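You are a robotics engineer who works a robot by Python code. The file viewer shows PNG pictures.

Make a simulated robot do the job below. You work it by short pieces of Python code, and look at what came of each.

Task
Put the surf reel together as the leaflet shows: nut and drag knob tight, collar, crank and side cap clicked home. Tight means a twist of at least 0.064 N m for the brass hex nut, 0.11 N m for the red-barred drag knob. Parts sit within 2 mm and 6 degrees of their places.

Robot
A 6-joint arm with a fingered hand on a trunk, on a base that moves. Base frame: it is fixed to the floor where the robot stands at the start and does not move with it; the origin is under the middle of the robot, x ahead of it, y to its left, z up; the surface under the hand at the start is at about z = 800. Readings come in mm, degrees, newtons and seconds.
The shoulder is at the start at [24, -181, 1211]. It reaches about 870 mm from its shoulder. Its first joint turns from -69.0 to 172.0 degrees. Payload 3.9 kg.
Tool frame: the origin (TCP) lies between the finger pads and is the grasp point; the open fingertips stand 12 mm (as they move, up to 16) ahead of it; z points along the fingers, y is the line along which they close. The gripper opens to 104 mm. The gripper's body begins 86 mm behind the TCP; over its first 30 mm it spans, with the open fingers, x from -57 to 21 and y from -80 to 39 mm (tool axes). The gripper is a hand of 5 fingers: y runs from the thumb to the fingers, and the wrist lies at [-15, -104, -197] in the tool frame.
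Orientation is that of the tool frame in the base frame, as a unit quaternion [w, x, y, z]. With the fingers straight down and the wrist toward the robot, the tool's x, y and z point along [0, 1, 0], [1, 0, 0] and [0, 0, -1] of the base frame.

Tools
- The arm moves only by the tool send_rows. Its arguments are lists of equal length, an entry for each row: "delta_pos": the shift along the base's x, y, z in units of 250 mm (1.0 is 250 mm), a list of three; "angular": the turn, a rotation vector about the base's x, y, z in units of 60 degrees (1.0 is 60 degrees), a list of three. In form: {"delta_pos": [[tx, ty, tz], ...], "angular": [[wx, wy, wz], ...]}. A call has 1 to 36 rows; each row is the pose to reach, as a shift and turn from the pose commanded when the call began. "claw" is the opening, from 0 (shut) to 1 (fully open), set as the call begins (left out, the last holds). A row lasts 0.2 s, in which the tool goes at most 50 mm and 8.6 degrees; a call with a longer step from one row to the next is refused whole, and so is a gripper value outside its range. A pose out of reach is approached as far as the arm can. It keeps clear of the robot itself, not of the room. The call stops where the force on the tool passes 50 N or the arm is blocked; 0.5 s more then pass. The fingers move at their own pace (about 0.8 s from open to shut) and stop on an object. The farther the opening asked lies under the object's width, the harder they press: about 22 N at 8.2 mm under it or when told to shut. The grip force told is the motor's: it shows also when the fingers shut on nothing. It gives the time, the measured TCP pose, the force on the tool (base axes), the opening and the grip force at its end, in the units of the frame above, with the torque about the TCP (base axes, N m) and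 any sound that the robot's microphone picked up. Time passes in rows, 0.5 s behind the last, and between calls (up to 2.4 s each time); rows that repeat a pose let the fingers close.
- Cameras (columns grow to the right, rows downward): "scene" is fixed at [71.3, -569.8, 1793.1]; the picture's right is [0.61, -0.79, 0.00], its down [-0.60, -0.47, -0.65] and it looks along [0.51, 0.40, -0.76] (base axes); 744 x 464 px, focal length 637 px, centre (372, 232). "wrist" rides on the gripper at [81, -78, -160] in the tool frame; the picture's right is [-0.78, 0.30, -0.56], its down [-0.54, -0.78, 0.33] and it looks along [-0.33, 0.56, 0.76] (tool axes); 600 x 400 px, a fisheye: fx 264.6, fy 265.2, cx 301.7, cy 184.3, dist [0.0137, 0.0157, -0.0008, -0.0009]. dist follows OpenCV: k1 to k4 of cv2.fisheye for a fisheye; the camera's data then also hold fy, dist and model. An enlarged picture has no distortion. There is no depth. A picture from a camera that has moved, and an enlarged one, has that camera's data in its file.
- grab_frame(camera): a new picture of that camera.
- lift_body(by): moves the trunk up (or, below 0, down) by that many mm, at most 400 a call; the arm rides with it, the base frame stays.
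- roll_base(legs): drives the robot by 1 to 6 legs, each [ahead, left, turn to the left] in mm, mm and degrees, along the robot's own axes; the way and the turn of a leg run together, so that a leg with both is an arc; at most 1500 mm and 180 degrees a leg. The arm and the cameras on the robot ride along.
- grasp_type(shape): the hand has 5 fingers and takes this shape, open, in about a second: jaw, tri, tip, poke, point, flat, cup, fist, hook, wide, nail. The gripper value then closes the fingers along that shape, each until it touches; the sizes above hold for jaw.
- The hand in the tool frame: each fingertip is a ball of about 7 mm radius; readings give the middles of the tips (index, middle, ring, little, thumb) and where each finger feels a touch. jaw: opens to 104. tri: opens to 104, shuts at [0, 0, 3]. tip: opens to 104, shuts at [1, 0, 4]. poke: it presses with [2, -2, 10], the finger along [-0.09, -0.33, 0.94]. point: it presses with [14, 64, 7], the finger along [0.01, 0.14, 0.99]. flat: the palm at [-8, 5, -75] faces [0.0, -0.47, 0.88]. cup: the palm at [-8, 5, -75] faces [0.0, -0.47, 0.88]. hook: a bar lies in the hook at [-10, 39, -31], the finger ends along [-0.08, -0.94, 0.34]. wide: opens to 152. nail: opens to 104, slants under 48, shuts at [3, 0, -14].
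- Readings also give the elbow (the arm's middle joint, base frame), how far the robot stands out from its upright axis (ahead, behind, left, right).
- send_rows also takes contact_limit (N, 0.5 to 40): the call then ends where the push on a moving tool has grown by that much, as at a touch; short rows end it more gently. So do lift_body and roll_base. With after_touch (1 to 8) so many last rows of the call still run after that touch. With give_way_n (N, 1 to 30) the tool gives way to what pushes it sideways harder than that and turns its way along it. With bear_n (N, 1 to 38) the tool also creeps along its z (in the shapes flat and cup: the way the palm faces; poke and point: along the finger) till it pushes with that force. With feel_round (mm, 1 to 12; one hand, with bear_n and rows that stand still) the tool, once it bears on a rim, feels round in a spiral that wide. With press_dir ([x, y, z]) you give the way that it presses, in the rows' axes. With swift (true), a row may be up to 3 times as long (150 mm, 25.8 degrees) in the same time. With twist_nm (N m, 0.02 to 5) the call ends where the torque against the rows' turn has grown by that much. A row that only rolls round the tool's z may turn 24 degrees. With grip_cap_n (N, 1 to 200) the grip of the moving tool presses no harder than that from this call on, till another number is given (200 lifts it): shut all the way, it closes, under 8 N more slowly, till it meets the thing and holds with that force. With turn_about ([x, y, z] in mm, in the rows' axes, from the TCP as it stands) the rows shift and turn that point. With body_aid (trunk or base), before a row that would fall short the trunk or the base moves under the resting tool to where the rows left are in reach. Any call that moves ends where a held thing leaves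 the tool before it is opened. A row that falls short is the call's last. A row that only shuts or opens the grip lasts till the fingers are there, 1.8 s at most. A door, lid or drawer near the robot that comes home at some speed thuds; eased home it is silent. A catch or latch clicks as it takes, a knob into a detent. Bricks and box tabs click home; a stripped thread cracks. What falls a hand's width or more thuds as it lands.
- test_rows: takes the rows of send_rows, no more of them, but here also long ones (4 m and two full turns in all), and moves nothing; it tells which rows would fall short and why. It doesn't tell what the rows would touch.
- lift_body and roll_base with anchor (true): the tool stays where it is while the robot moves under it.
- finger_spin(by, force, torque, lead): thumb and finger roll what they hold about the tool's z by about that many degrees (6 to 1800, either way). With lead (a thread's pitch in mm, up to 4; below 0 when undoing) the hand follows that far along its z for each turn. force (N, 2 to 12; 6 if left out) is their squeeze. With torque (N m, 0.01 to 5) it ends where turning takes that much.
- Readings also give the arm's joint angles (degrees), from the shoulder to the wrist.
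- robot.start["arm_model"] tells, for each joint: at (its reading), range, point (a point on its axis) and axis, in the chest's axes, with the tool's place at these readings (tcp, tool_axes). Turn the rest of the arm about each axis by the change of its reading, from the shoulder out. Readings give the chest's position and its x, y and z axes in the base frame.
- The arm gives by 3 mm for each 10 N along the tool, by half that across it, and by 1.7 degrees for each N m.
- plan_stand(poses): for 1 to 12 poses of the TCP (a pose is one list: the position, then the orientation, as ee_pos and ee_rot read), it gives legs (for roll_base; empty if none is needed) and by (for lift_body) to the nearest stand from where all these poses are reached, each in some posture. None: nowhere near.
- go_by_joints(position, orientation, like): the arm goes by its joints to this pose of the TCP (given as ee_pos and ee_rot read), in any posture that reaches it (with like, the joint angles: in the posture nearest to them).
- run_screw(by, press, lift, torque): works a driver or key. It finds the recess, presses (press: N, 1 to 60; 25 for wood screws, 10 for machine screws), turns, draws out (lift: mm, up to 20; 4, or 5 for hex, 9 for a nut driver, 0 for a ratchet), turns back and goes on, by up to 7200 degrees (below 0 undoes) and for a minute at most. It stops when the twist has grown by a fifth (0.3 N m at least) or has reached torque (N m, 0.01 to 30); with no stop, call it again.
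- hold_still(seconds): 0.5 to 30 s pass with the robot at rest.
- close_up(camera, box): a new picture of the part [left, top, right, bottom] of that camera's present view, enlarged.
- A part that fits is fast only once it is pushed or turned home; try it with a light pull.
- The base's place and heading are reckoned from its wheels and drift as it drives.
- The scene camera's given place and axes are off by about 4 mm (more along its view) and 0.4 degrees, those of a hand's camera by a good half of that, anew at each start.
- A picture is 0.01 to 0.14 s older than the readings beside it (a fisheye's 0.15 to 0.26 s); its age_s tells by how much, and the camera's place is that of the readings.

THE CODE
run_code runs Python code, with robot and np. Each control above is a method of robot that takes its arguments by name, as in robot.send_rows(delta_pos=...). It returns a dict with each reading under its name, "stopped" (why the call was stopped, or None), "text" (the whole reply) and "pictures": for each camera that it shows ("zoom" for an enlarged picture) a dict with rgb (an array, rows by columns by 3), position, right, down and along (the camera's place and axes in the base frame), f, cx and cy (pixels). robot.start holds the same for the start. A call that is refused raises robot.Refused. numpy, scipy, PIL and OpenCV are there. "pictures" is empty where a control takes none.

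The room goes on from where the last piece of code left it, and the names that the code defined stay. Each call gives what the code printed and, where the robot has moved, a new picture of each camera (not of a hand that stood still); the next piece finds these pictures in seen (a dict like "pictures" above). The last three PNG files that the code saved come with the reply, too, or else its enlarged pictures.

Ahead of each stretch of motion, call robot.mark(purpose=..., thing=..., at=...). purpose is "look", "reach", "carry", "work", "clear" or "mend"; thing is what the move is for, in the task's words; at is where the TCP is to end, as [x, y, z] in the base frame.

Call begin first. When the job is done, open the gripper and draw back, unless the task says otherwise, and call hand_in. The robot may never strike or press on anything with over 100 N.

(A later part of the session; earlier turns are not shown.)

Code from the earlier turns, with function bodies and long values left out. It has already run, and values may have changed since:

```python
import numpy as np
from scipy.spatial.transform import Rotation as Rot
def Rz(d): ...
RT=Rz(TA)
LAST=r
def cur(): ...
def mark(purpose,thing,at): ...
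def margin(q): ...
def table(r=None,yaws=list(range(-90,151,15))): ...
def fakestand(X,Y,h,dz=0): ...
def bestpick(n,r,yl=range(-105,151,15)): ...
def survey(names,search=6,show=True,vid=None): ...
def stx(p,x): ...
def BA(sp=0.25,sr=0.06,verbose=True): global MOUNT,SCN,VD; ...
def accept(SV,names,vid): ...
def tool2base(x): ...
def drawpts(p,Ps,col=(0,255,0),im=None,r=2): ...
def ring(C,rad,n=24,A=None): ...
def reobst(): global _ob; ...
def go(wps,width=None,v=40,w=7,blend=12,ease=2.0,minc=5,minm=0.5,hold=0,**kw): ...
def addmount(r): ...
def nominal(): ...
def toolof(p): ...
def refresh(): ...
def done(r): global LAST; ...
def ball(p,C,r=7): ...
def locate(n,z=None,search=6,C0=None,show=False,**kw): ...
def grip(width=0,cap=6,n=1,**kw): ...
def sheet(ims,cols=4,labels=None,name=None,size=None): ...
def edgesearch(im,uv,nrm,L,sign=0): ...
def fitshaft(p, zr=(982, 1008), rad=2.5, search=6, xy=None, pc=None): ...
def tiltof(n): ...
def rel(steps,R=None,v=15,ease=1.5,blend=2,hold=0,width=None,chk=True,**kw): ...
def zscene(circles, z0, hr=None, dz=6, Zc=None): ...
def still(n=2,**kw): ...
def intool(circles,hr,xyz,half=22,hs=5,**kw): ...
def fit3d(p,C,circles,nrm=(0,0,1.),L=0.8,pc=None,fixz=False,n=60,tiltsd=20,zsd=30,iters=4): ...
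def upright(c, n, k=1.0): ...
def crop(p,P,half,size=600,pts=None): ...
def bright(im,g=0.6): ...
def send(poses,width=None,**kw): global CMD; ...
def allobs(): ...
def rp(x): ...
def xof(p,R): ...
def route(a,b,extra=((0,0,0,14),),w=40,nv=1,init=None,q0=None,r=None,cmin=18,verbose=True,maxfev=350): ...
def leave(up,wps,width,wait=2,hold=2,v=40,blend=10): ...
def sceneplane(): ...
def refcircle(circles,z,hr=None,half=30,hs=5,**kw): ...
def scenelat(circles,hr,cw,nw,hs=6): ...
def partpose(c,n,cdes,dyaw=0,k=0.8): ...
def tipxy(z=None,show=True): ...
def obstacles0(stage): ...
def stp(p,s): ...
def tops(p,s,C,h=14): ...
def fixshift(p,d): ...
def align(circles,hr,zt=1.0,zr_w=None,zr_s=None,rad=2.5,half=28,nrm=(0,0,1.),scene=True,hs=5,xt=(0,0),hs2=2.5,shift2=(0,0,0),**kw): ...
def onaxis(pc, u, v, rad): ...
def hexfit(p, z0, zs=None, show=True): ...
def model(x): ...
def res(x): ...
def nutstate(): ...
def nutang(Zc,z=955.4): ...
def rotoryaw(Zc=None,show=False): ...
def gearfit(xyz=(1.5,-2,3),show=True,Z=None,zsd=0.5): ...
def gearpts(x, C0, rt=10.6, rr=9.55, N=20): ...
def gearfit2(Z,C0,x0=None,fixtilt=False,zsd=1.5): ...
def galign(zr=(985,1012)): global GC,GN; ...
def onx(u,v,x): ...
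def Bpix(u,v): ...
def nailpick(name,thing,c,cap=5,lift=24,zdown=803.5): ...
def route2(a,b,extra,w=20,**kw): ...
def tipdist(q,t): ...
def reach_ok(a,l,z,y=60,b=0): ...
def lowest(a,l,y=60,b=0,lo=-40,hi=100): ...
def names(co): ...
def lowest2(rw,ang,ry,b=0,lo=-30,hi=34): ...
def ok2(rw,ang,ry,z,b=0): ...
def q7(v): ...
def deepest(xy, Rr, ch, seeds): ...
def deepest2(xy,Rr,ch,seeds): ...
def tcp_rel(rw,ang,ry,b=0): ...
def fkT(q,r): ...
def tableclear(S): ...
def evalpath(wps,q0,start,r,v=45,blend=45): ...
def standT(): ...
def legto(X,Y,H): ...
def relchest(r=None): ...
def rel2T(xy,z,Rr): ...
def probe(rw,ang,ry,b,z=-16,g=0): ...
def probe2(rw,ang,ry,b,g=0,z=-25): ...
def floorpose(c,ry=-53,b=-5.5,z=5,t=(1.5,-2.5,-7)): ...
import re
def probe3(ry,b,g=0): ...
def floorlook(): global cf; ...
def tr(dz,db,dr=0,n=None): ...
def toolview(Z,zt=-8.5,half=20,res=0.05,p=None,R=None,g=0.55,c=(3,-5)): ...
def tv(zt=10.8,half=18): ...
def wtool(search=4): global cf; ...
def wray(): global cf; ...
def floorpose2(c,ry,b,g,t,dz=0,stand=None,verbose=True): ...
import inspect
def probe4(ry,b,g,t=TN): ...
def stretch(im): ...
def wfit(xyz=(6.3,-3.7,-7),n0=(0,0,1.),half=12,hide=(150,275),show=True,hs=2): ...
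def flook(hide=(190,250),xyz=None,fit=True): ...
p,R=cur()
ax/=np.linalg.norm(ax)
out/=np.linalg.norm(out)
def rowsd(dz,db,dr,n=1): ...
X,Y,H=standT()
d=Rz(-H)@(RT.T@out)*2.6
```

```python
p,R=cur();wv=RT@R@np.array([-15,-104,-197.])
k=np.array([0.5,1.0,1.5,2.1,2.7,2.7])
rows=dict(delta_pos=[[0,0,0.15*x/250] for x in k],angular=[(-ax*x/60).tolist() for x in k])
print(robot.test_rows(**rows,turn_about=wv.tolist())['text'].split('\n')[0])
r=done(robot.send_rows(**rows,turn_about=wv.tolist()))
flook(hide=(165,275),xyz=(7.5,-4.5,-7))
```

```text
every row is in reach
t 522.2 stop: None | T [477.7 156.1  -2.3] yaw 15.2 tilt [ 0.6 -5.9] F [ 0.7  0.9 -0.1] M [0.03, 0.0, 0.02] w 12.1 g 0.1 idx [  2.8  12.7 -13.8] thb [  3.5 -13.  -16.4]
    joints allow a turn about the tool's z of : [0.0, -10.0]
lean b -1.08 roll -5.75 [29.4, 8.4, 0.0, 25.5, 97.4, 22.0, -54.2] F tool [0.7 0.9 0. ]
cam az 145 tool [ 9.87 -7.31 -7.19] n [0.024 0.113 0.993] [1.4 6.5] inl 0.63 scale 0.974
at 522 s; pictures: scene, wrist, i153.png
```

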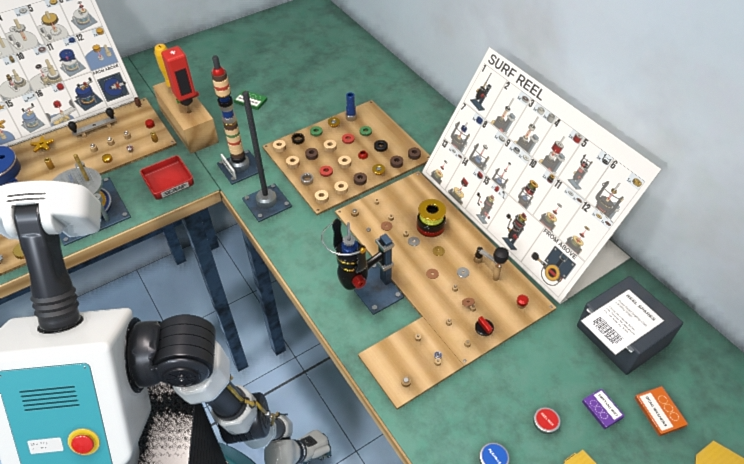

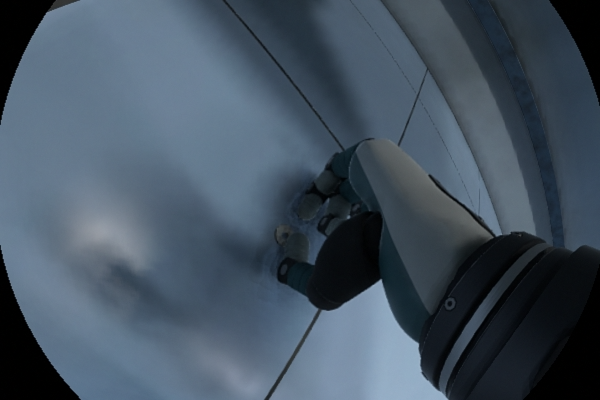

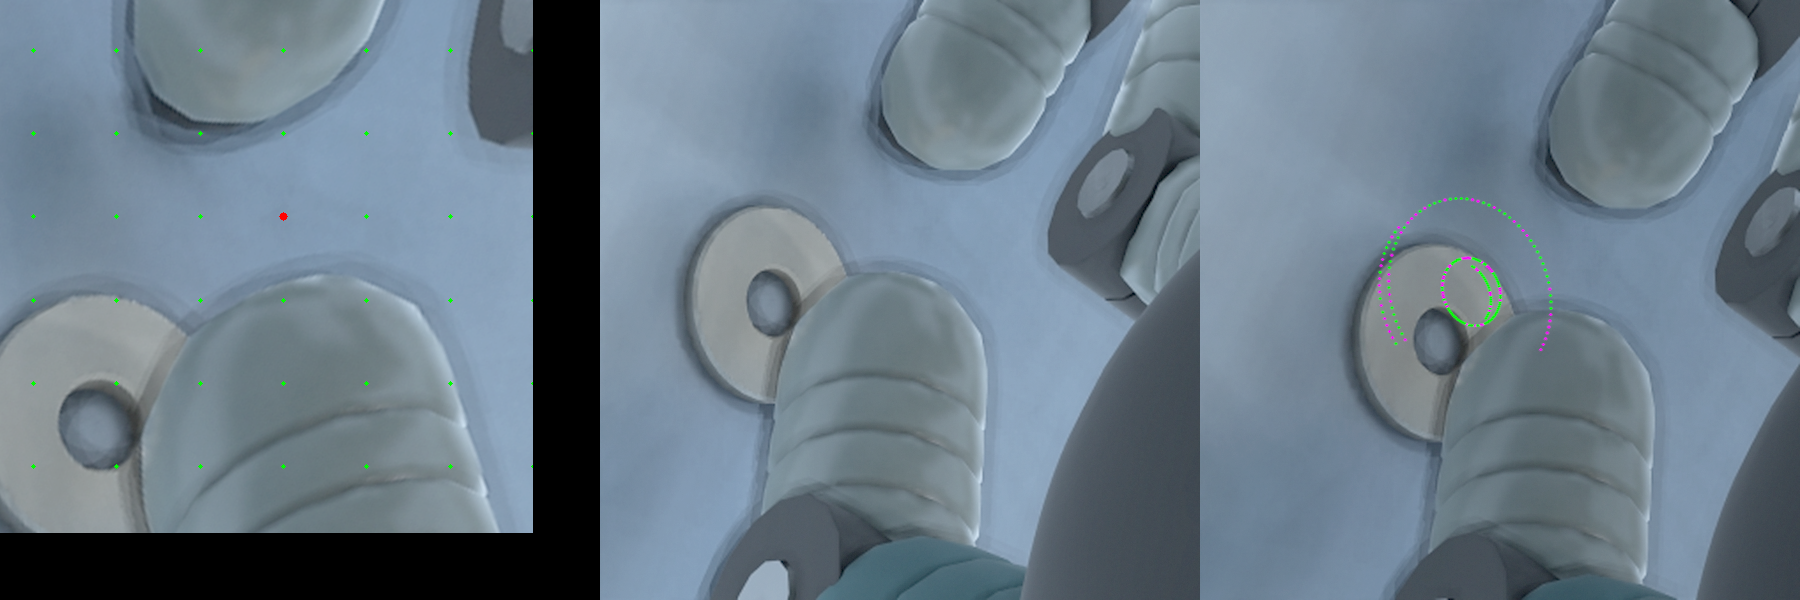

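```python
base=refresh();p,R=cur()
cf=locate('white',z=1.4,C0=p+R@[9,-10,-3],search=4);print(R.T@(cf-p))
X,Y,H=standT();print(X,Y,H)
def wr(p,R):
    X,Y,H=standT();w=Rz(-H)@(p+R@[-15,-104,-197]-[X,Y,0]);return np.hypot(*w[:2]).round(1),np.degrees(np.arctan2(w[1],w[0])).round(1),w[2].round(1)
print(wr(p,R))
for yaw in (10,15,20):
  for b,g in ((-3.8,-6),(-4.0,-3.5)):
    pg,Rg=floorpose2(cf,yaw-H,b,g,[3.0,-1.0,-6.5],verbose=False);print(yaw,b,g,pg.round(1),wr(pg,Rg))
sheet([bright(locate.p['rgb'],0.55)],1)
```

```text
white at [464.12 164.51   1.4 ] shift [-1.61  0.65  0.  ] r 7.84 inl 0.79
[  9.85151838 -11.41981488  -5.04323246]
45.77238521287071 75.32422420393439 63.2
(np.float64(339.4), np.float64(-52.9), np.float64(196.6))
10 -3.8 -6 [465.3 161.   -5.5] (np.float64(337.8), np.float64(-50.2), np.float64(198.5))
10 -4.0 -3.5 [465.2 161.3  -5.6] (np.float64(338.1), np.float64(-51.6), np.float64(198.7))
15 -3.8 -6 [465.6 161.1  -5.5] (np.float64(337.6), np.float64(-51.5), np.float64(198.5))
15 -4.0 -3.5 [465.5 161.4  -5.6] (np.float64(338.9), np.float64(-52.9), np.float64(198.7))
20 -3.8 -6 [465.9 161.3  -5.5] (np.float64(338.2), np.float64(-52.8), np.float64(198.5))
20 -4.0 -3.5 [465.8 161.5  -5.6] (np.float64(340.5), np.float64(-54.2), np.float64(198.7))
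at 522 s; pictures: i154.png
```

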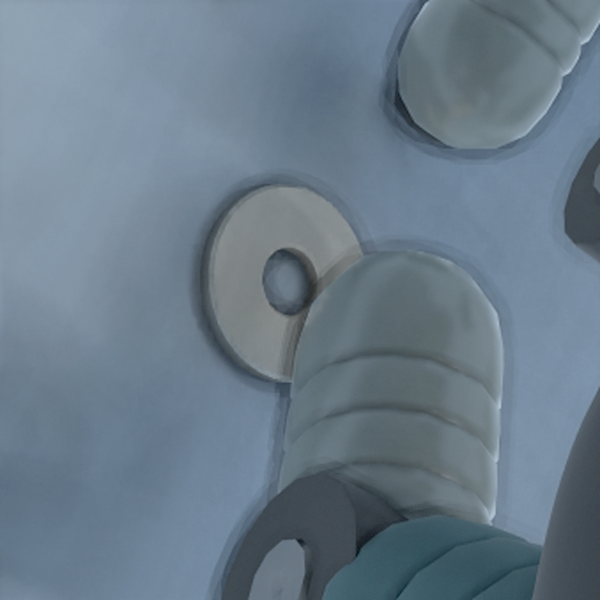

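```python
for dr in (-2,-4,-6,-8,-10,-12):
    tx=robot.test_rows(**rowsd(-3,0,dr,1))['text'].split('\n')[0];print(dr,re.findall(r'row \d+: ([^;]*); short by ([\d.]+)',tx))
```

```text
-2 []
-4 [("the arm would meet the robot's body", '5.0')]
-6 [("the arm would meet the robot's body", '6.0')]
-8 [("the arm would meet the robot's body", '9.0')]
-10 [("the arm would meet the robot's body", '11.0')]
-12 [("the arm would meet the robot's body", '12.0')]
at 522 s; pictures: scene, wrist
```

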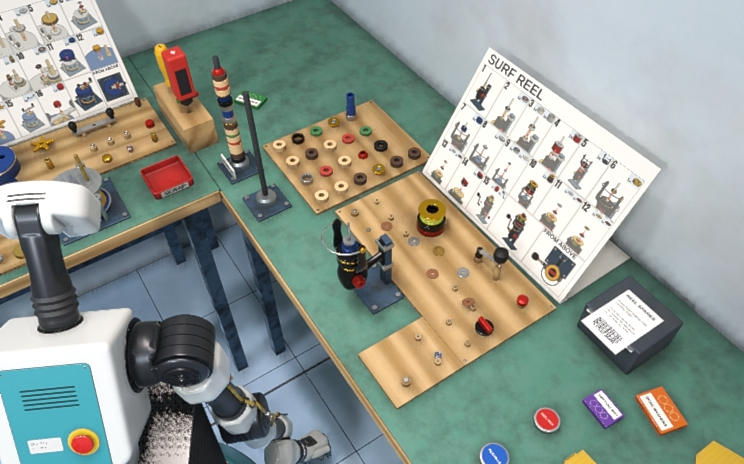

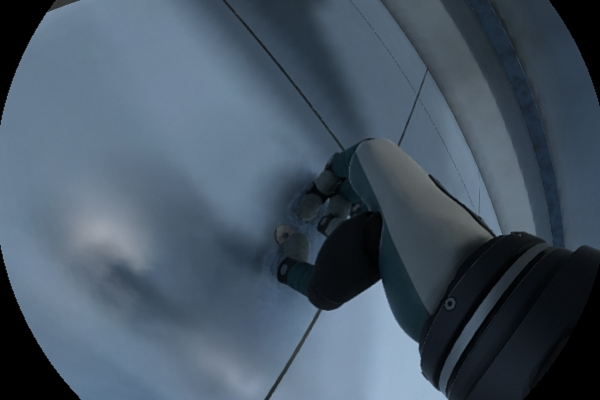

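```python
p,R=cur();wv=RT@R@np.array([-15,-104,-197.])
rot=ax*2.85+out*2.05
Rn=Rot.from_rotvec(RT.T@np.radians(rot)).as_matrix();R2=Rn@R;p2=p+RT.T@wv-Rn@(RT.T@wv)+[0,0,1.0]
print('b,g',np.degrees(np.arcsin(R2[2,1])),np.degrees(np.arcsin(R2[2,0])),R2.T@(cf-p2),p2)
```

```text
b,g -3.9201581803214895 -3.70523252998759 [ 2.61181604 -1.85911139 -8.09651739] [466.20963498 161.83324698  -6.61892613]
at 522 s; pictures: none, as the robot has not moved
```

```python
mark('mend','white washer',[466.2,161.8,-5.5])
k=np.array([0.0,0.3,0.6,0.85,1,1])
rows=dict(delta_pos=[[0,0,z/250] for z in (1.0,2.0,2.0,2.0,1.6,1.6)],angular=[(rot*x/60).tolist() for x in k])
print(robot.test_rows(**rows,turn_about=wv.tolist())['text'].split('\n')[0])
r=done(robot.send_rows(**rows,turn_about=wv.tolist(),claw=24/104))
flook(xyz=(2.8,-2,-7))
```

```text
every row is in reach
t 523.9 stop: None | T [465.2 161.   -4.1] yaw 15.2 tilt [-2.7 -4.6] F [-0.2 -0.1  0.7] M [0.04, -0.01, 0.0] w 24.0 g 0.0 idx [  1.4  18.9 -13.8] thb [  3.1 -20.4 -13.5]
    joints allow a turn about the tool's z of : [0.0, -10.0]
lean b -3.83 roll -3.65 [27.1, 9.4, 0.0, 29.8, 107.7, 18.8, -62.8] F tool [-0.1 -0.2 -0.7]
cam az 143 tool [ 1.4  -1.39 -6.95] n [-0.016  0.017  1.   ] [-0.9  1. ] inl 0.90 scale 0.976
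at 524 s; pictures: scene, wrist, i155.png
```

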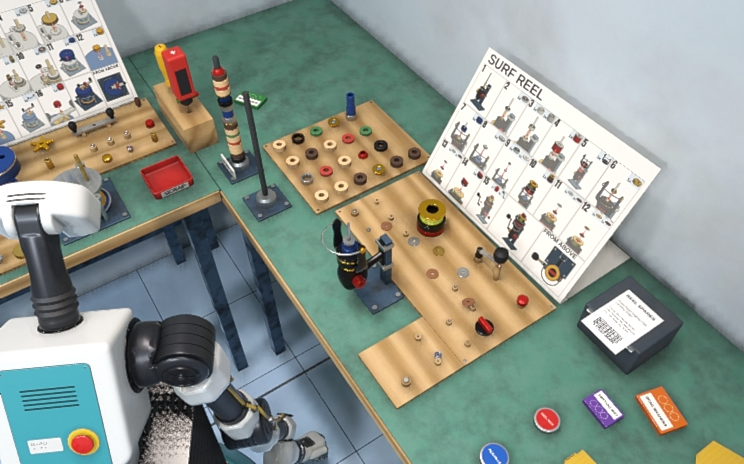

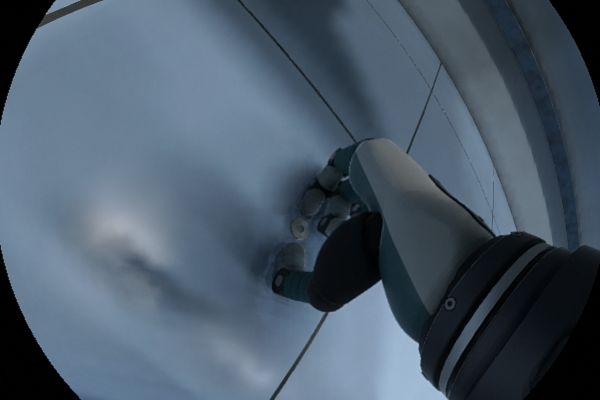

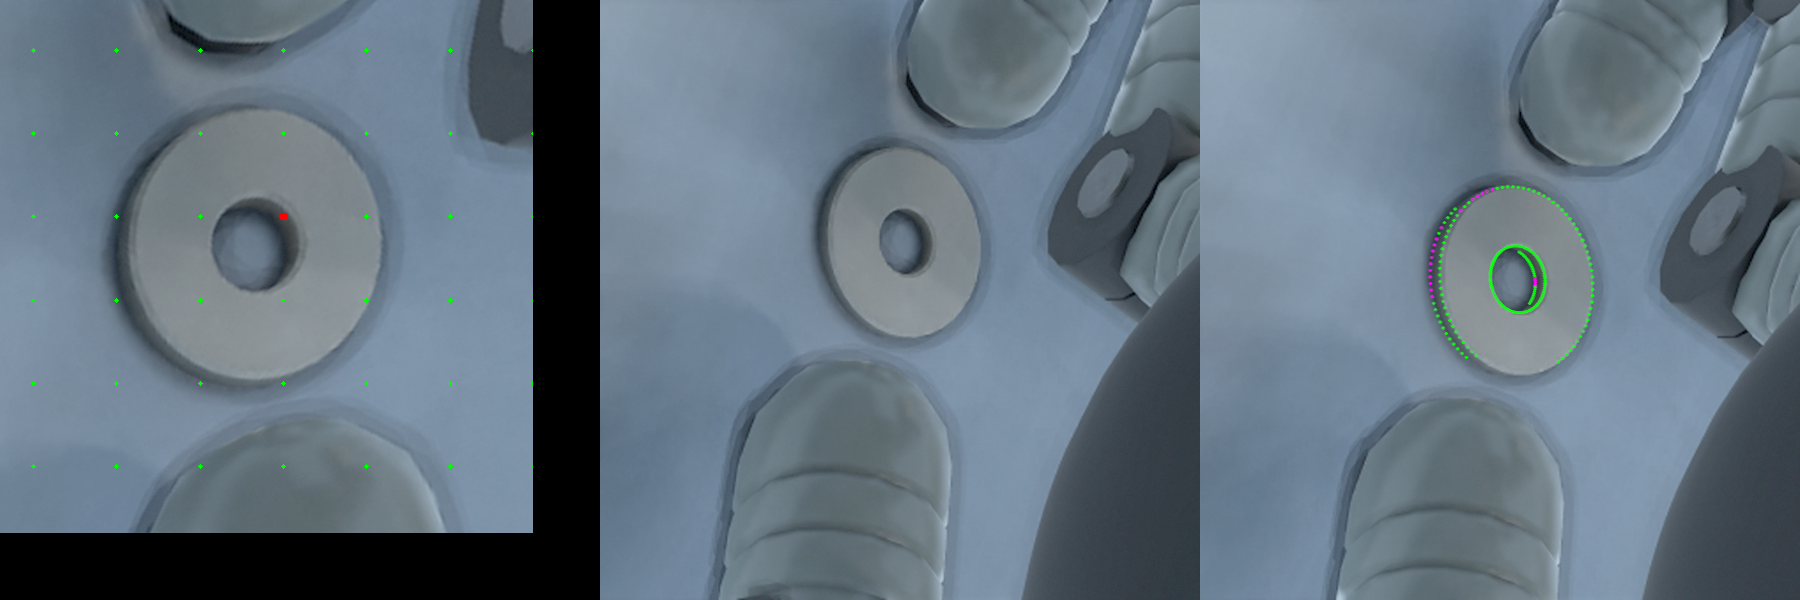

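```python
r=still(3,bear_n=2)
r=still(4,claw=13.6/104,grip_cap_n=5,bear_n=2)
flook(hide=(170,270),xyz=(2.5,-3,-7))
```

```text
t 524.7 stop: None | T [466.7 160.   -5.2] yaw 15.2 tilt [-2.6 -4.6] F [-0.3 -0.2  3.8] M [0.02, -0.07, -0.04] w 24.0 g 0.1 idx [  2.7  17.7 -14.4] thb [  3.1 -20.4 -13.5]
    mean force : [-0.05, -0.3, 0.79]
    touch : [[5.5, 22.8, -8.4], None, None, None, None]
    joints allow a turn about the tool's z of : [0.0, -10.0]
t 526.5 stop: None | T [466.1 159.7  -5.9] yaw 15.2 tilt [-2.6 -4.6] F [-0.9 -0.3  3.8] M [0.04, -0.09, 0.01] w 13.4 g 0.1 idx [  3.3  12.7 -13.8] thb [  3.5 -13.4 -14.7]
    mean force : [-0.4, -0.33, 1.3]
    touch : [[6.3, 16.8, -7.6], None, None, None, None]
    joints allow a turn about the tool's z of : [0.0, -10.0]
lean b -3.76 roll -3.51 [28.6, 8.9, 0.0, 26.8, 102.7, 18.7, -58.0] F tool [-0.4 -0.5 -1.2]
cam az 143 tool [ 2.23 -3.18 -6.97] n [-0.005  0.005  1.   ] [-0.3  0.3] inl 0.76 scale 0.991
at 527 s; pictures: scene, wrist, i156.png
```

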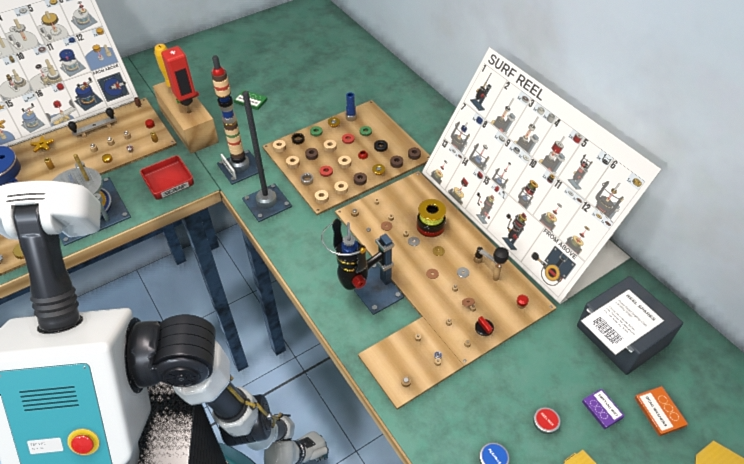

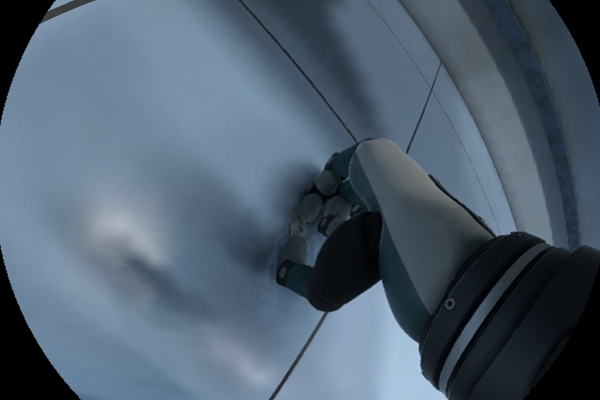

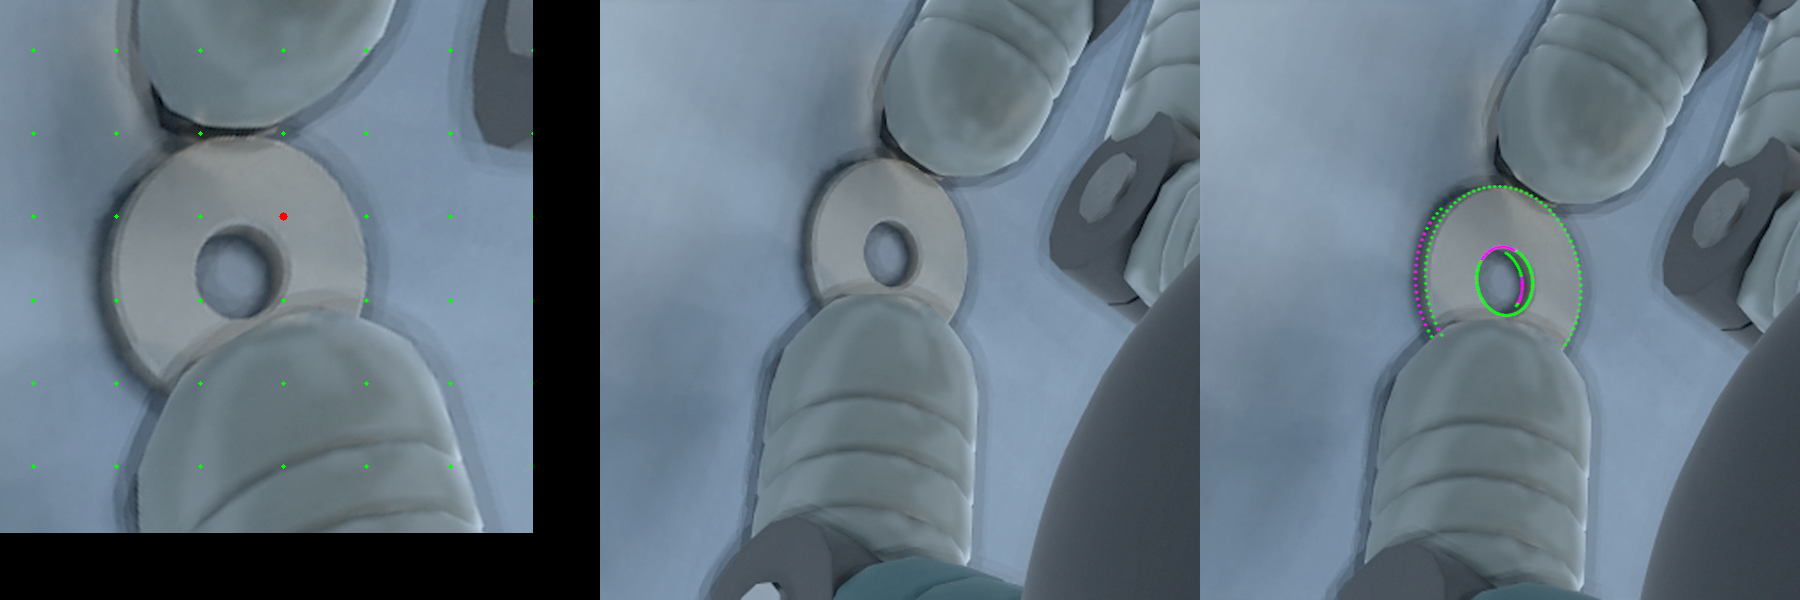

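```python
r=done(robot.send_rows(**rowsd(1.9,0.1,0,2)))
X,Y,H=standT();d=Rz(-H)@(RT.T@out)*2.3
r=done(robot.roll_base(legs=[[float(d[0]),float(d[1]),0]]))
flook(hide=(160,280),xyz=(2.2,-4.7,-7))
```

```text
t 527.8 stop: None | T [466.2 160.2  -5.9] yaw 15.1 tilt [-2.3 -4.4] F [-1.1 -3.3 11.4] M [0.08, -0.23, -0.04] w 13.0 g 0.0 idx [  3.3  12.7 -13.8] thb [  3.5 -13.4 -14.7]
    touch : [[6.2, 16.8, -6.6], None, None, None, None]
    joints allow a turn about the tool's z of : [0.0, -10.0]
t 529.0 stop: None | T [467.2 160.2  -5.9] yaw 15.3 tilt [-2.3 -4.4] F [-4.5 -3.4 14. ] M [0.08, -0.3, -0.01] w 12.9 g 0.1 idx [  3.2  12.3 -13.3] thb [  3.5 -13.4 -14.7]
    touch : [[6.3, 16.1, -8.0], None, None, None, None]
lean b -3.59 roll -3.53 [29.3, 8.4, 0.0, 25.3, 99.0, 19.0, -54.4] F tool [ -2.9  -6.1 -13.5]
cam az 143 tool [ 1.79 -4.69 -6.98] n [ 0.016 -0.034  0.999] [ 0.9 -1.9] inl 0.78 scale 1.023
at 529 s; pictures: scene, wrist, i157.png
```

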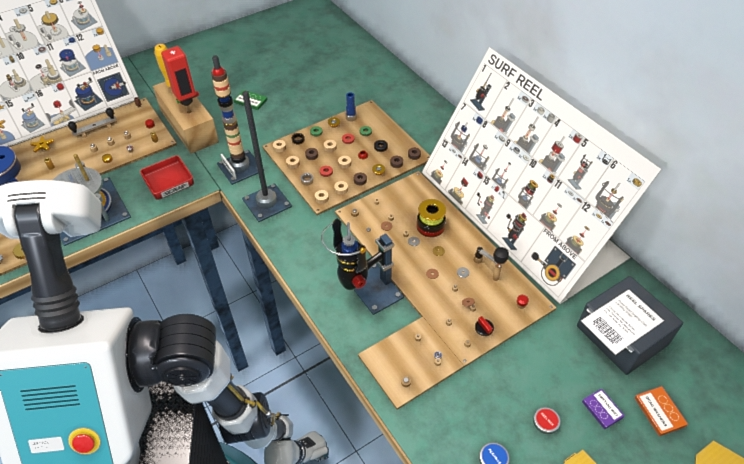

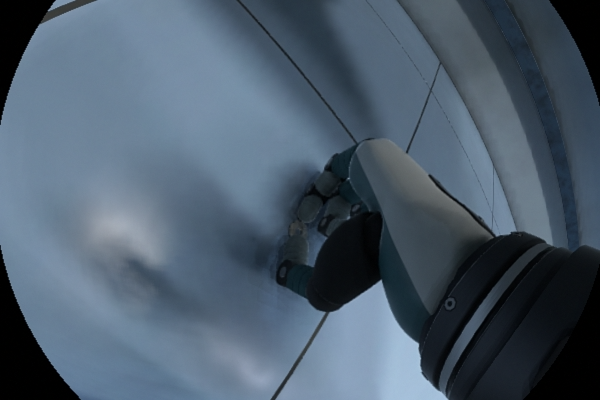

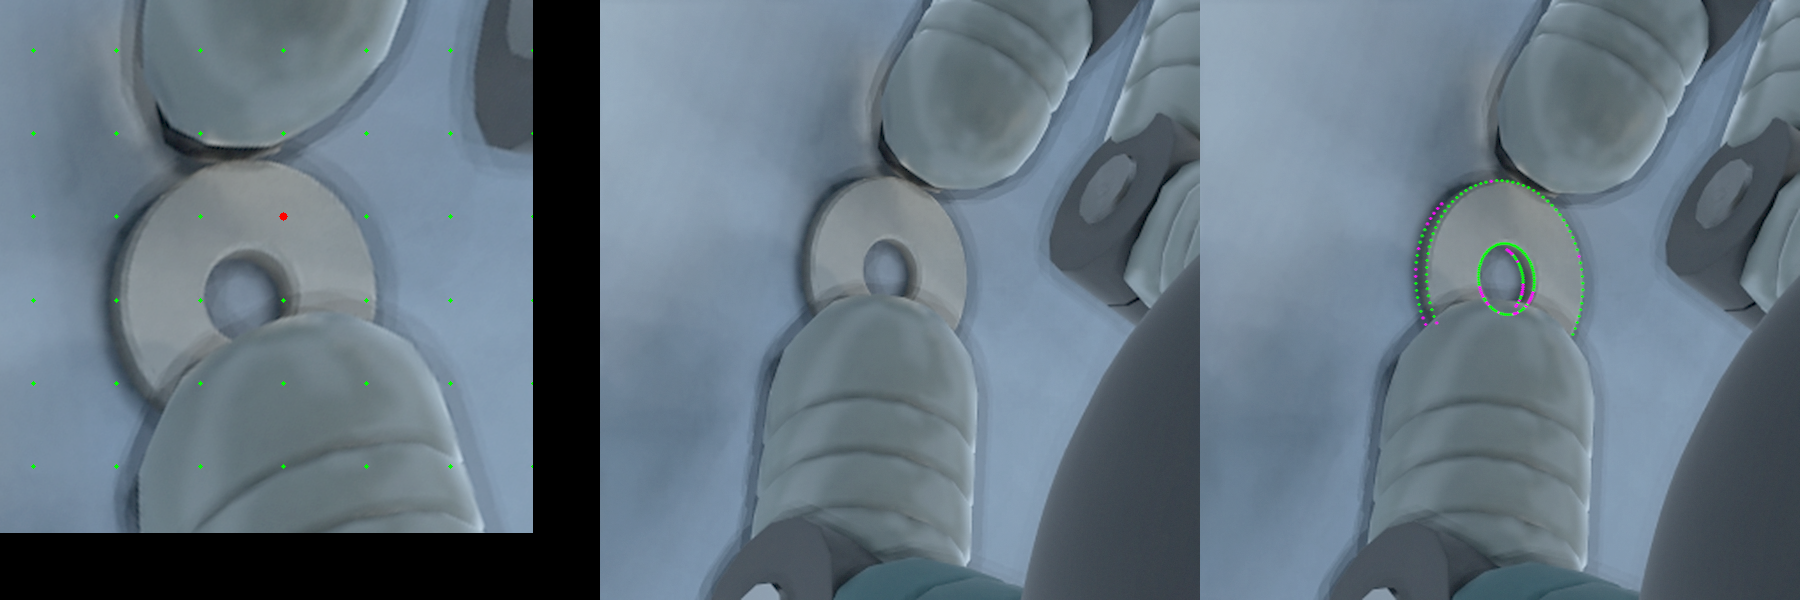

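```python
r=grip(0,4,n=3)
flook(hide=(160,280),xyz=(3,-4.7,-7))
```

```text
t 530.3 stop: None | T [467.9 160.9  -6.4] yaw 15.3 tilt [-2.3 -4.4] F [ 1.  -1.   4.3] M [0.0, -0.02, -0.02] w 11.2 g 3.5 idx [  3.2  11.6 -15.1] thb [  2.4 -12.1 -14.6]
    mean force : [-0.86, -1.42, 6.7]
    touch : [[2.6, 9.0, -9.0], None, None, None, [-0.3, -7.8, -6.8]]
    joints allow a turn about the tool's z of : [0.0, 0.0]
lean b -3.52 roll -3.47 [29.1, 8.5, 0.0, 25.8, 99.5, 19.0, -54.8] F tool [-1.9 -1.2 -6.5]
cam az 143 tool [ 1.62 -3.91 -6.97] n [0.059 0.02  0.998] [3.4 1.2] inl 0.82 scale 0.999
at 530 s; pictures: scene, wrist, i158.png
```

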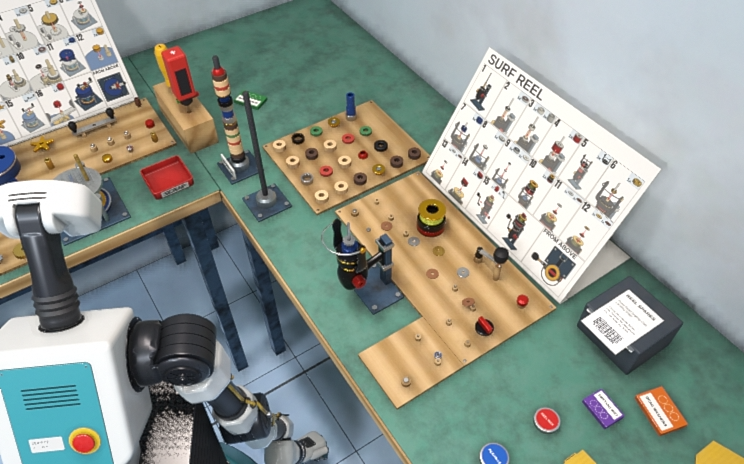

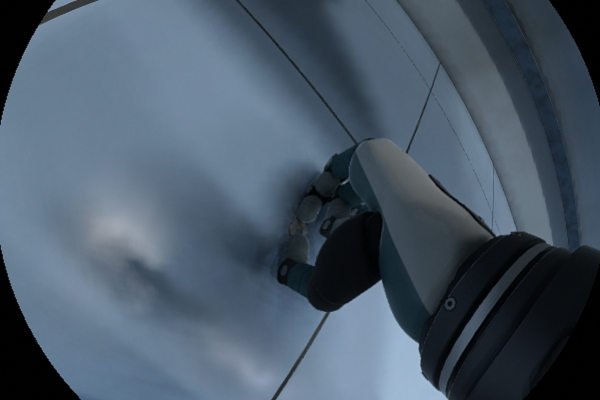

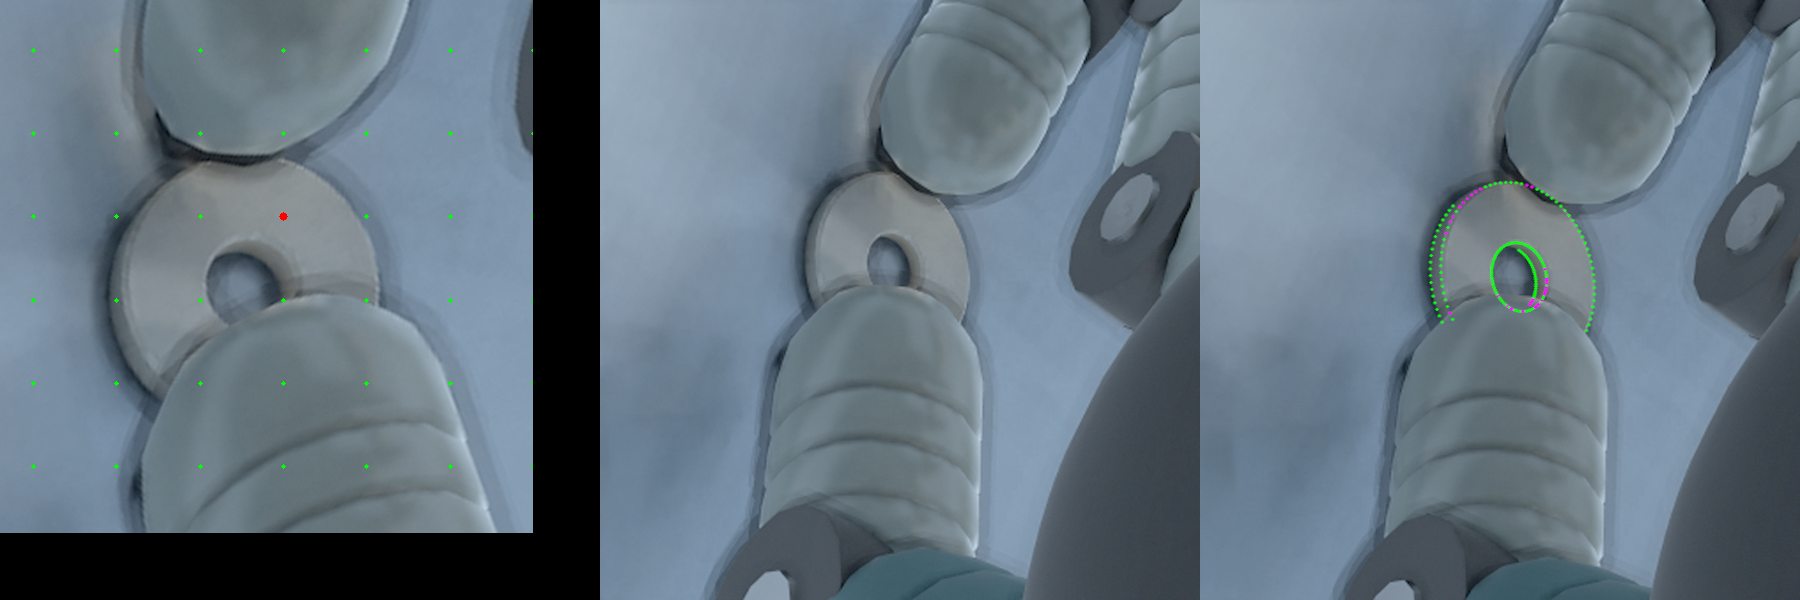

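```python
p,R=cur();wv=RT@R@np.array([-15,-104,-197.])
k=np.array([0.4,0.9,1.4,1.9,2.2,2.2,2.2]);z=[0.1,0.3,0.8,2,4.5,7,7]
rows=dict(delta_pos=[[0,0,x/250] for x in z],angular=[(-ax*x/60).tolist() for x in k])
print(robot.test_rows(**rows,turn_about=wv.tolist())['text'].split('\n')[0])
r=done(robot.send_rows(**rows,turn_about=wv.tolist()))
flook(hide=(160,280),xyz=(2,-4,-7))
```

```text
every row is in reach
t 530.8 stop: None | T [467.9 160.9  -6.4] yaw 15.3 tilt [-2.3 -4.4] F [ 1.  -0.3  3.8] M [0.02, -0.06, -0.02] w 11.2 g 3.8 idx [  3.2  11.6 -15.1] thb [  2.4 -12.1 -14.6]
    touch : [[3.3, 9.2, -8.4], None, None, None, [-0.2, -8.5, -7.5]]
    out of reach, approached as far as the arm can : row 2 (row 2: the arm would meet the robot's body; short by 3.0 mm and 1.0 degrees)
    joints allow a turn about the tool's z of : [0.0, 0.0]
lean b -3.53 roll -3.47 [29.1, 8.5, 0.0, 25.7, 99.5, 19.0, -54.8] F tool [-0.8  0.7 -3.8]
cam az 143 tool [ 1.64 -3.95 -6.98] n [0.058 0.018 0.998] [3.3 1. ] inl 0.85 scale 0.999
at 531 s; pictures: scene, wrist, i159.png
```

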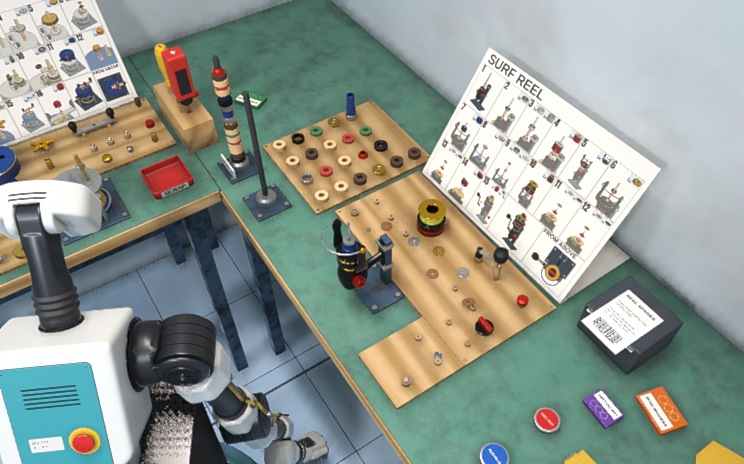

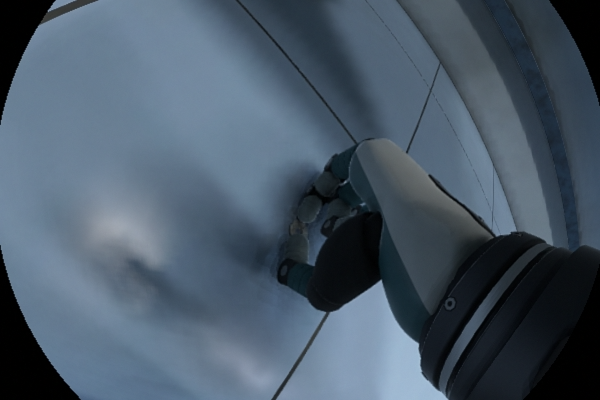

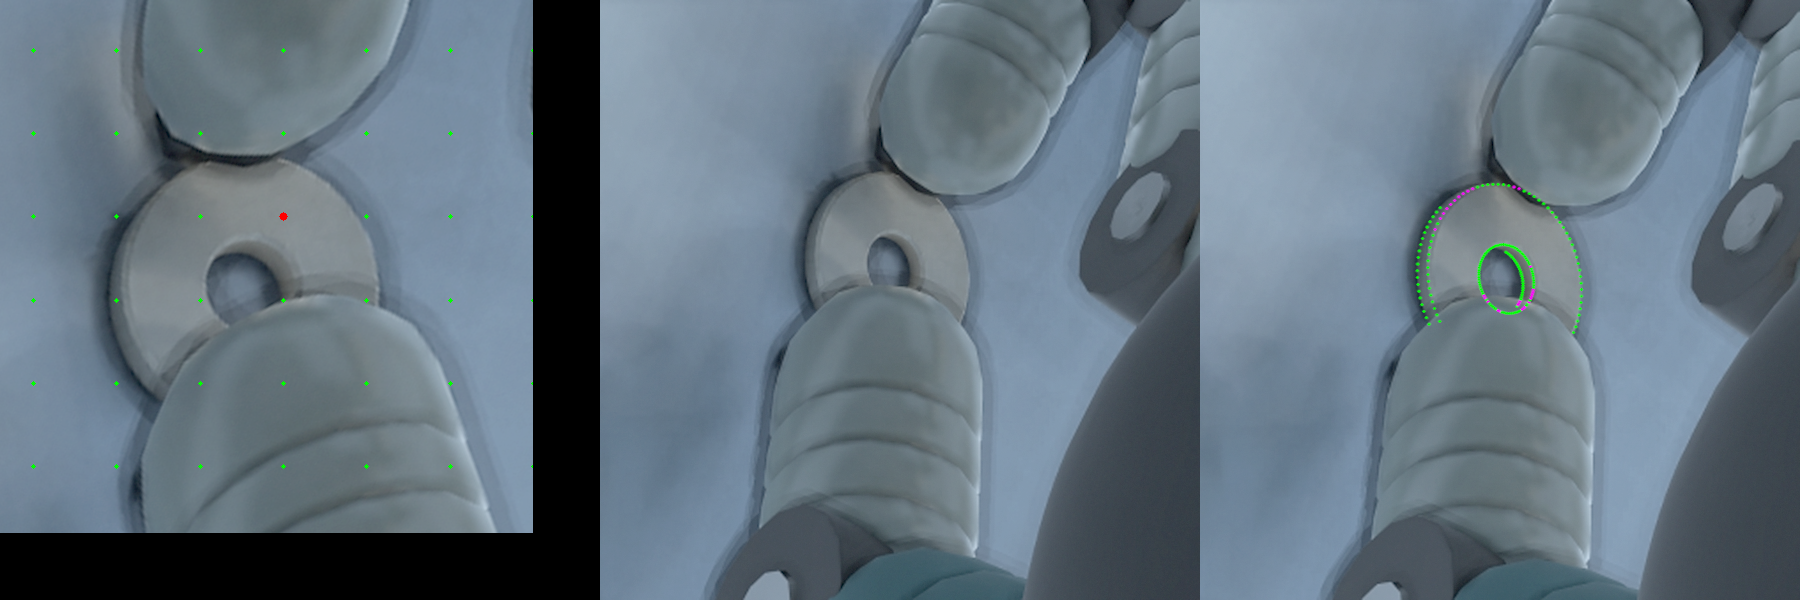

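```python
k=np.array([0.3,0.7,1.1,1.5,1.7,1.7,1.7]);z=[0.4,1.0,2,3.5,6,9,9];o=[1.2,2.0,3,4,5,6,6]
rows=dict(delta_pos=[((np.array([0,0,x])+out*y)/250).tolist() for x,y in zip(z,o)],angular=[(-ax*x/60).tolist() for x in k])
print(robot.test_rows(**rows,turn_about=wv.tolist())['text'].split('\n')[0])
r=done(robot.send_rows(**rows,turn_about=wv.tolist()))
flook(hide=(160,280),xyz=(2,-4,-7))
```

```text
every row is in reach
t 532.3 stop: stopped in row 6: the held thing left the tool; the commanded pose is now the measured one | T [475. 164.  -2.] yaw 15.3 tilt [-1.1 -4.1] F [ 0.4 -0.1 -1.1] M [0.01, -0.01, 0.01] w 0.2 g 1.5 idx [  4.1   6.1 -13.8] thb [  2.3  -7.5 -14.6]
    joints allow a turn about the tool's z of : [10.0, -10.0]
    stopped in row 6 : the held thing left the tool; the commanded pose is now the measured one
lean b -2.22 roll -3.52 [27.0, 9.3, 0.0, 30.4, 104.8, 19.7, -60.1] F tool [-0.1  0.5  1.1]
cam az 144 tool [-1.52 -2.18 -6.85] n [0.12  0.036 0.992] [6.9 2.1] inl 0.76 scale 1.035
at 532 s; pictures: scene, wrist, i160.png
```

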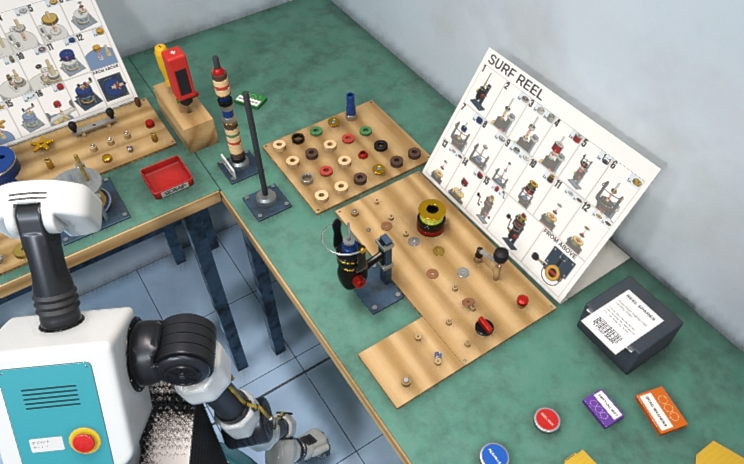

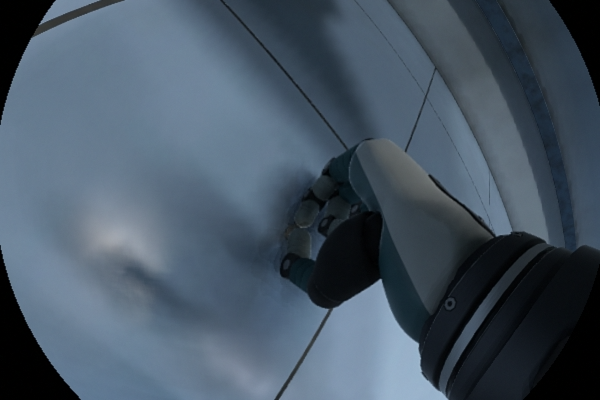

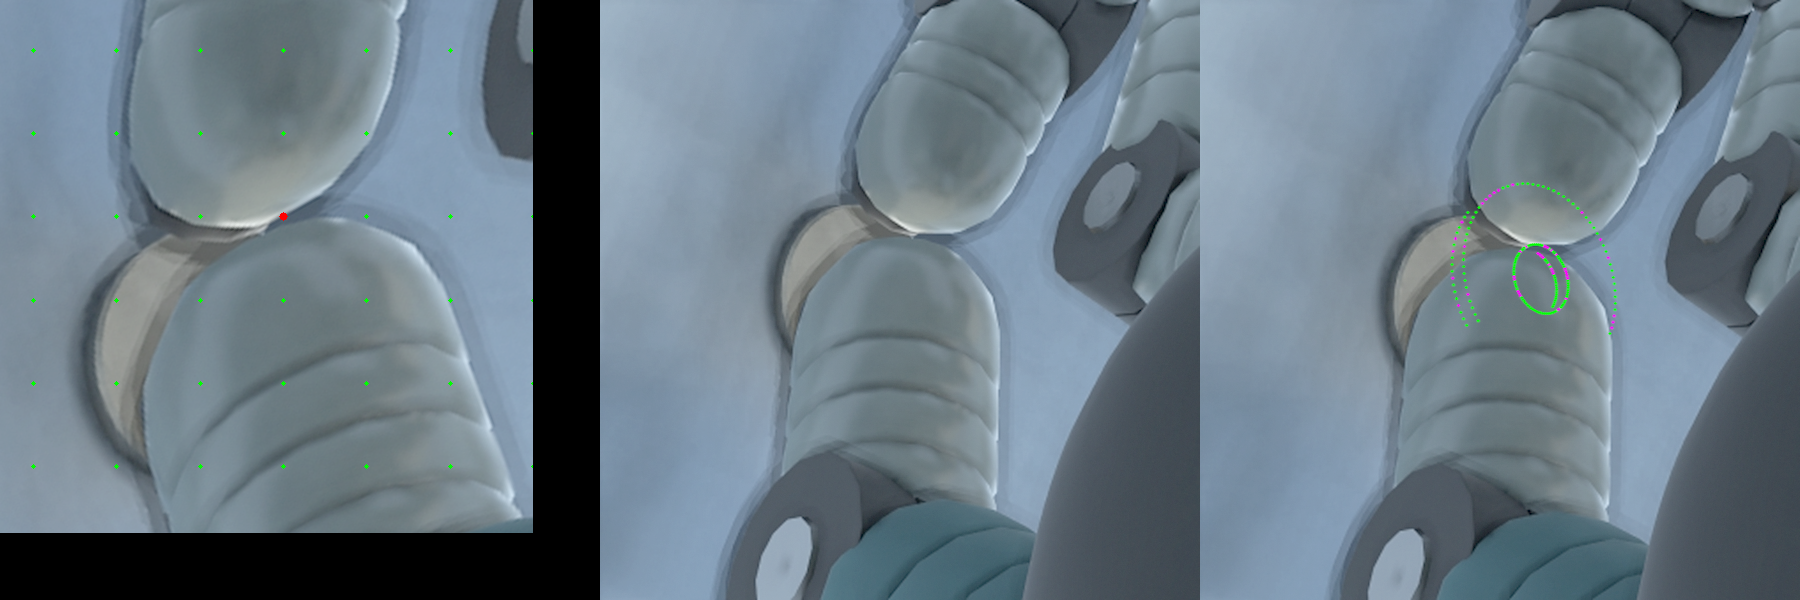

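```python
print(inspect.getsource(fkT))
for nm,q in [('t1 8N',[29.7,8.8,0,24.7,103.0,20.0,-59.4]),('A',[30.4,8.8,0,23.6,101.6,19.9,-58.1]),('t2 pre 1.5N',[30.3,8.8,0,23.6,101.9,20.0,-58.3]),('t2 7N',[31.0,8.4,0,22.2,98.9,20.1,-55.3]),('t3 pre 2N',[28.6,8.9,0,26.8,102.7,18.7,-58.0]),('t3 13N',[29.3,8.4,0,25.3,99.0,19.0,-54.4]),('now',LAST['joint angles'])]:
    o=fkT(np.array(q,float));p_,R_=o[0],o[1]
    print(nm,np.round(p_,1),np.degrees(np.arcsin(R_[2,:2])).round(2),wr(p_,R_),'corner z %.2f'%(p_+R_@[6.3,16.5,-7.3])[2])
```

```text
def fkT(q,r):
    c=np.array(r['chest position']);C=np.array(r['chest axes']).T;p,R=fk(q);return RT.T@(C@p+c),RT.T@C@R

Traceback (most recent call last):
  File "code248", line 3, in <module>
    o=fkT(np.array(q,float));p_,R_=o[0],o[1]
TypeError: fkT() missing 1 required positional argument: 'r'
at 532 s; pictures: none, as the robot has not moved
```

```python
for nm,q in [('t1 8N',[29.7,8.8,0,24.7,103.0,20.0,-59.4]),('A',[30.4,8.8,0,23.6,101.6,19.9,-58.1]),('t2 pre 1.5N',[30.3,8.8,0,23.6,101.9,20.0,-58.3]),('t2 7N',[31.0,8.4,0,22.2,98.9,20.1,-55.3]),('t3 pre 2N',[28.6,8.9,0,26.8,102.7,18.7,-58.0]),('t3 13N',[29.3,8.4,0,25.3,99.0,19.0,-54.4]),('now',LAST['joint angles'])]:
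    p_,R_=fkT(np.array(q,float),LAST)
    print(nm,np.round(p_,1),np.degrees(np.arcsin(R_[2,:2])).round(2),wr(p_,R_),'corner z %.2f'%(p_+R_@[6.3,16.5,-7.3])[2])
print(robot.start['arm_model'])
print(LAST['text'])
```

```text
t1 8N [467.7 155.9  -4.3] [-6.11 -3.72] (np.float64(331.7), np.float64(-51.9), np.float64(199.5)) corner z 1.23
A [470.1 156.6  -4. ] [-6.12 -3.64] (np.float64(333.9), np.float64(-51.9), np.float64(199.7)) corner z 1.53
t2 pre 1.5N [469.2 155.   -4.2] [-6.27 -3.73] (np.float64(333.0), np.float64(-52.0), np.float64(199.6)) corner z 1.24
t2 7N [468.3 156.2  -4.4] [-6.01 -3.58] (np.float64(331.8), np.float64(-51.9), np.float64(199.2)) corner z 1.12
t3 pre 2N [466.8 162.4  -3.6] [-3.86 -3.57] (np.float64(332.1), np.float64(-52.1), np.float64(200.0)) corner z 2.18
t3 13N [465.8 162.8  -4. ] [-3.71 -3.31] (np.float64(330.3), np.float64(-52.1), np.float64(199.2)) corner z 1.91
now [474.3 165.7   0.7] [-3.72 -2.03] (np.float64(334.7), np.float64(-52.0), np.float64(201.8)) corner z 7.01
{'at': [51.7, 101.4, 0.0, 91.25, 101.5, -101.39, 1.09], 'range': [[-66.0, 170.0], [-23.0, 147.0], [0.0, 0.0], [2.0, 144.0], [-164.0, 164.0], [-115.0, 115.0], [-172.0, 172.0]], 'point': [[40.1, -106.2, 1.6], [40.1, -175.9, 1.9], [24.7, -273.2, 14.5], [7.2, -500.0, 67.3], [63.4, -526.9, 147.4], [192.7, -583.5, 309.7], [228.1, -583.9, 267.6]], 'axis': [[-0.0002, -1.0, 0.0044], [-0.6199, -0.0033, -0.7847], [0.0, 0.0, 0.0], [-0.7691, 0.2005, 0.6068], [0.6232, 0.0246, 0.7817], [0.0144, -0.9997, 0.02], [0.6435, -0.0061, -0.7655]], 'slides': [False, False, False, False, False, False, False], 'tcp': [307.5, -570.0, 118.2], 'tool_axes': [[0.0002, 1.0, -0.0078], [0.9986, 0.0002, 0.0532], [0.0532, -0.0078, -0.9986]]}
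time: 532.3
ee_pos: [502.5, -0.4, -2.0]
ee_rot: [0.008, 0.729, 0.683, -0.036]
force: [0.4, -0.2, -1.1]
torque: [0.01, -0.01, 0.01]
gripper_width: 0.2
grasp_force: 1.5
shape: nail
fingertips: [[4.1, 6.1, -13.8], [-9.0, -4.6, -47.3], [-24.5, -8.0, -54.8], [-36.5, -8.2, -62.0], [2.3, -7.5, -14.6]]
joint angles: [27.0, 9.3, 0.0, 30.4, 104.8, 19.7, -60.1]
elbow: [341.3, -10.5, 513.1]
joints allow a turn about the tool's z of: [10.0, -10.0]
trunk travel left (down, up): [1.0, 458.0]
robot x, y, heading: [74.0, 51.4, 44.1]
stands out: [336.0, 307.0, 285.0, 397.0]
chest position: [152.1, 127.8, 859.2]
chest axes: [[0.6129, 0.5982, -0.5163], [-0.6974, 0.7167, 0.0024], [0.3715, 0.3586, 0.8564]]
stopped in row 6: the held thing left the tool; the commanded pose is now the measured one
at 532 s; pictures: none, as the robot has not moved
```

```python
am=robot.start['arm_model'];P_=np.array(am['point']);A_=np.array(am['axis']);q0_=np.array(am['at'])
tcp0=np.array(am['tcp']);Tx=np.array(am['tool_axes']).T;w0=tcp0+Tx@[-15,-104,-197];print(w0)
# closest point of axes 5,6,7
def near(ids):
    M=np.zeros((3,3));v=np.zeros(3)
    for i in ids:
        a=A_[i]/np.linalg.norm(A_[i]);Q=np.eye(3)-np.outer(a,a);M+=Q;v+=Q@P_[i]
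    x=np.linalg.solve(M,v);return x,[round(np.linalg.norm(np.cross(x-P_[i],A_[i])),1) for i in ids]
wc,e=near([4,5,6]);sc,e2=near([0,1]);print(wc,e,sc,e2,Tx.T@(wc-tcp0))
for q4 in (40,30,26,22,18,14,10,6,2):
    Q=Rot.from_rotvec(A_[3]/np.linalg.norm(A_[3])*np.radians(q4-q0_[3])).as_matrix();w_=P_[3]+Q@(wc-P_[3]);print(q4,np.linalg.norm(w_-sc).round(1))
```

```text
[ 193.1622 -583.4842  309.5084]
[ 192.25692598 -552.69782586  309.08778268] [np.float64(30.9), np.float64(0.0), np.float64(30.9)] [  40.09197634 -175.89998947    1.90200615] [np.float64(0.0), np.float64(0.0)] [  15.79020082 -104.92304324 -196.88642828]
40 627.7
30 636.7
26 639.0
22 640.5
18 641.2
14 641.1
10 640.2
6 638.6
2 636.2
at 532 s; pictures: none, as the robot has not moved
```

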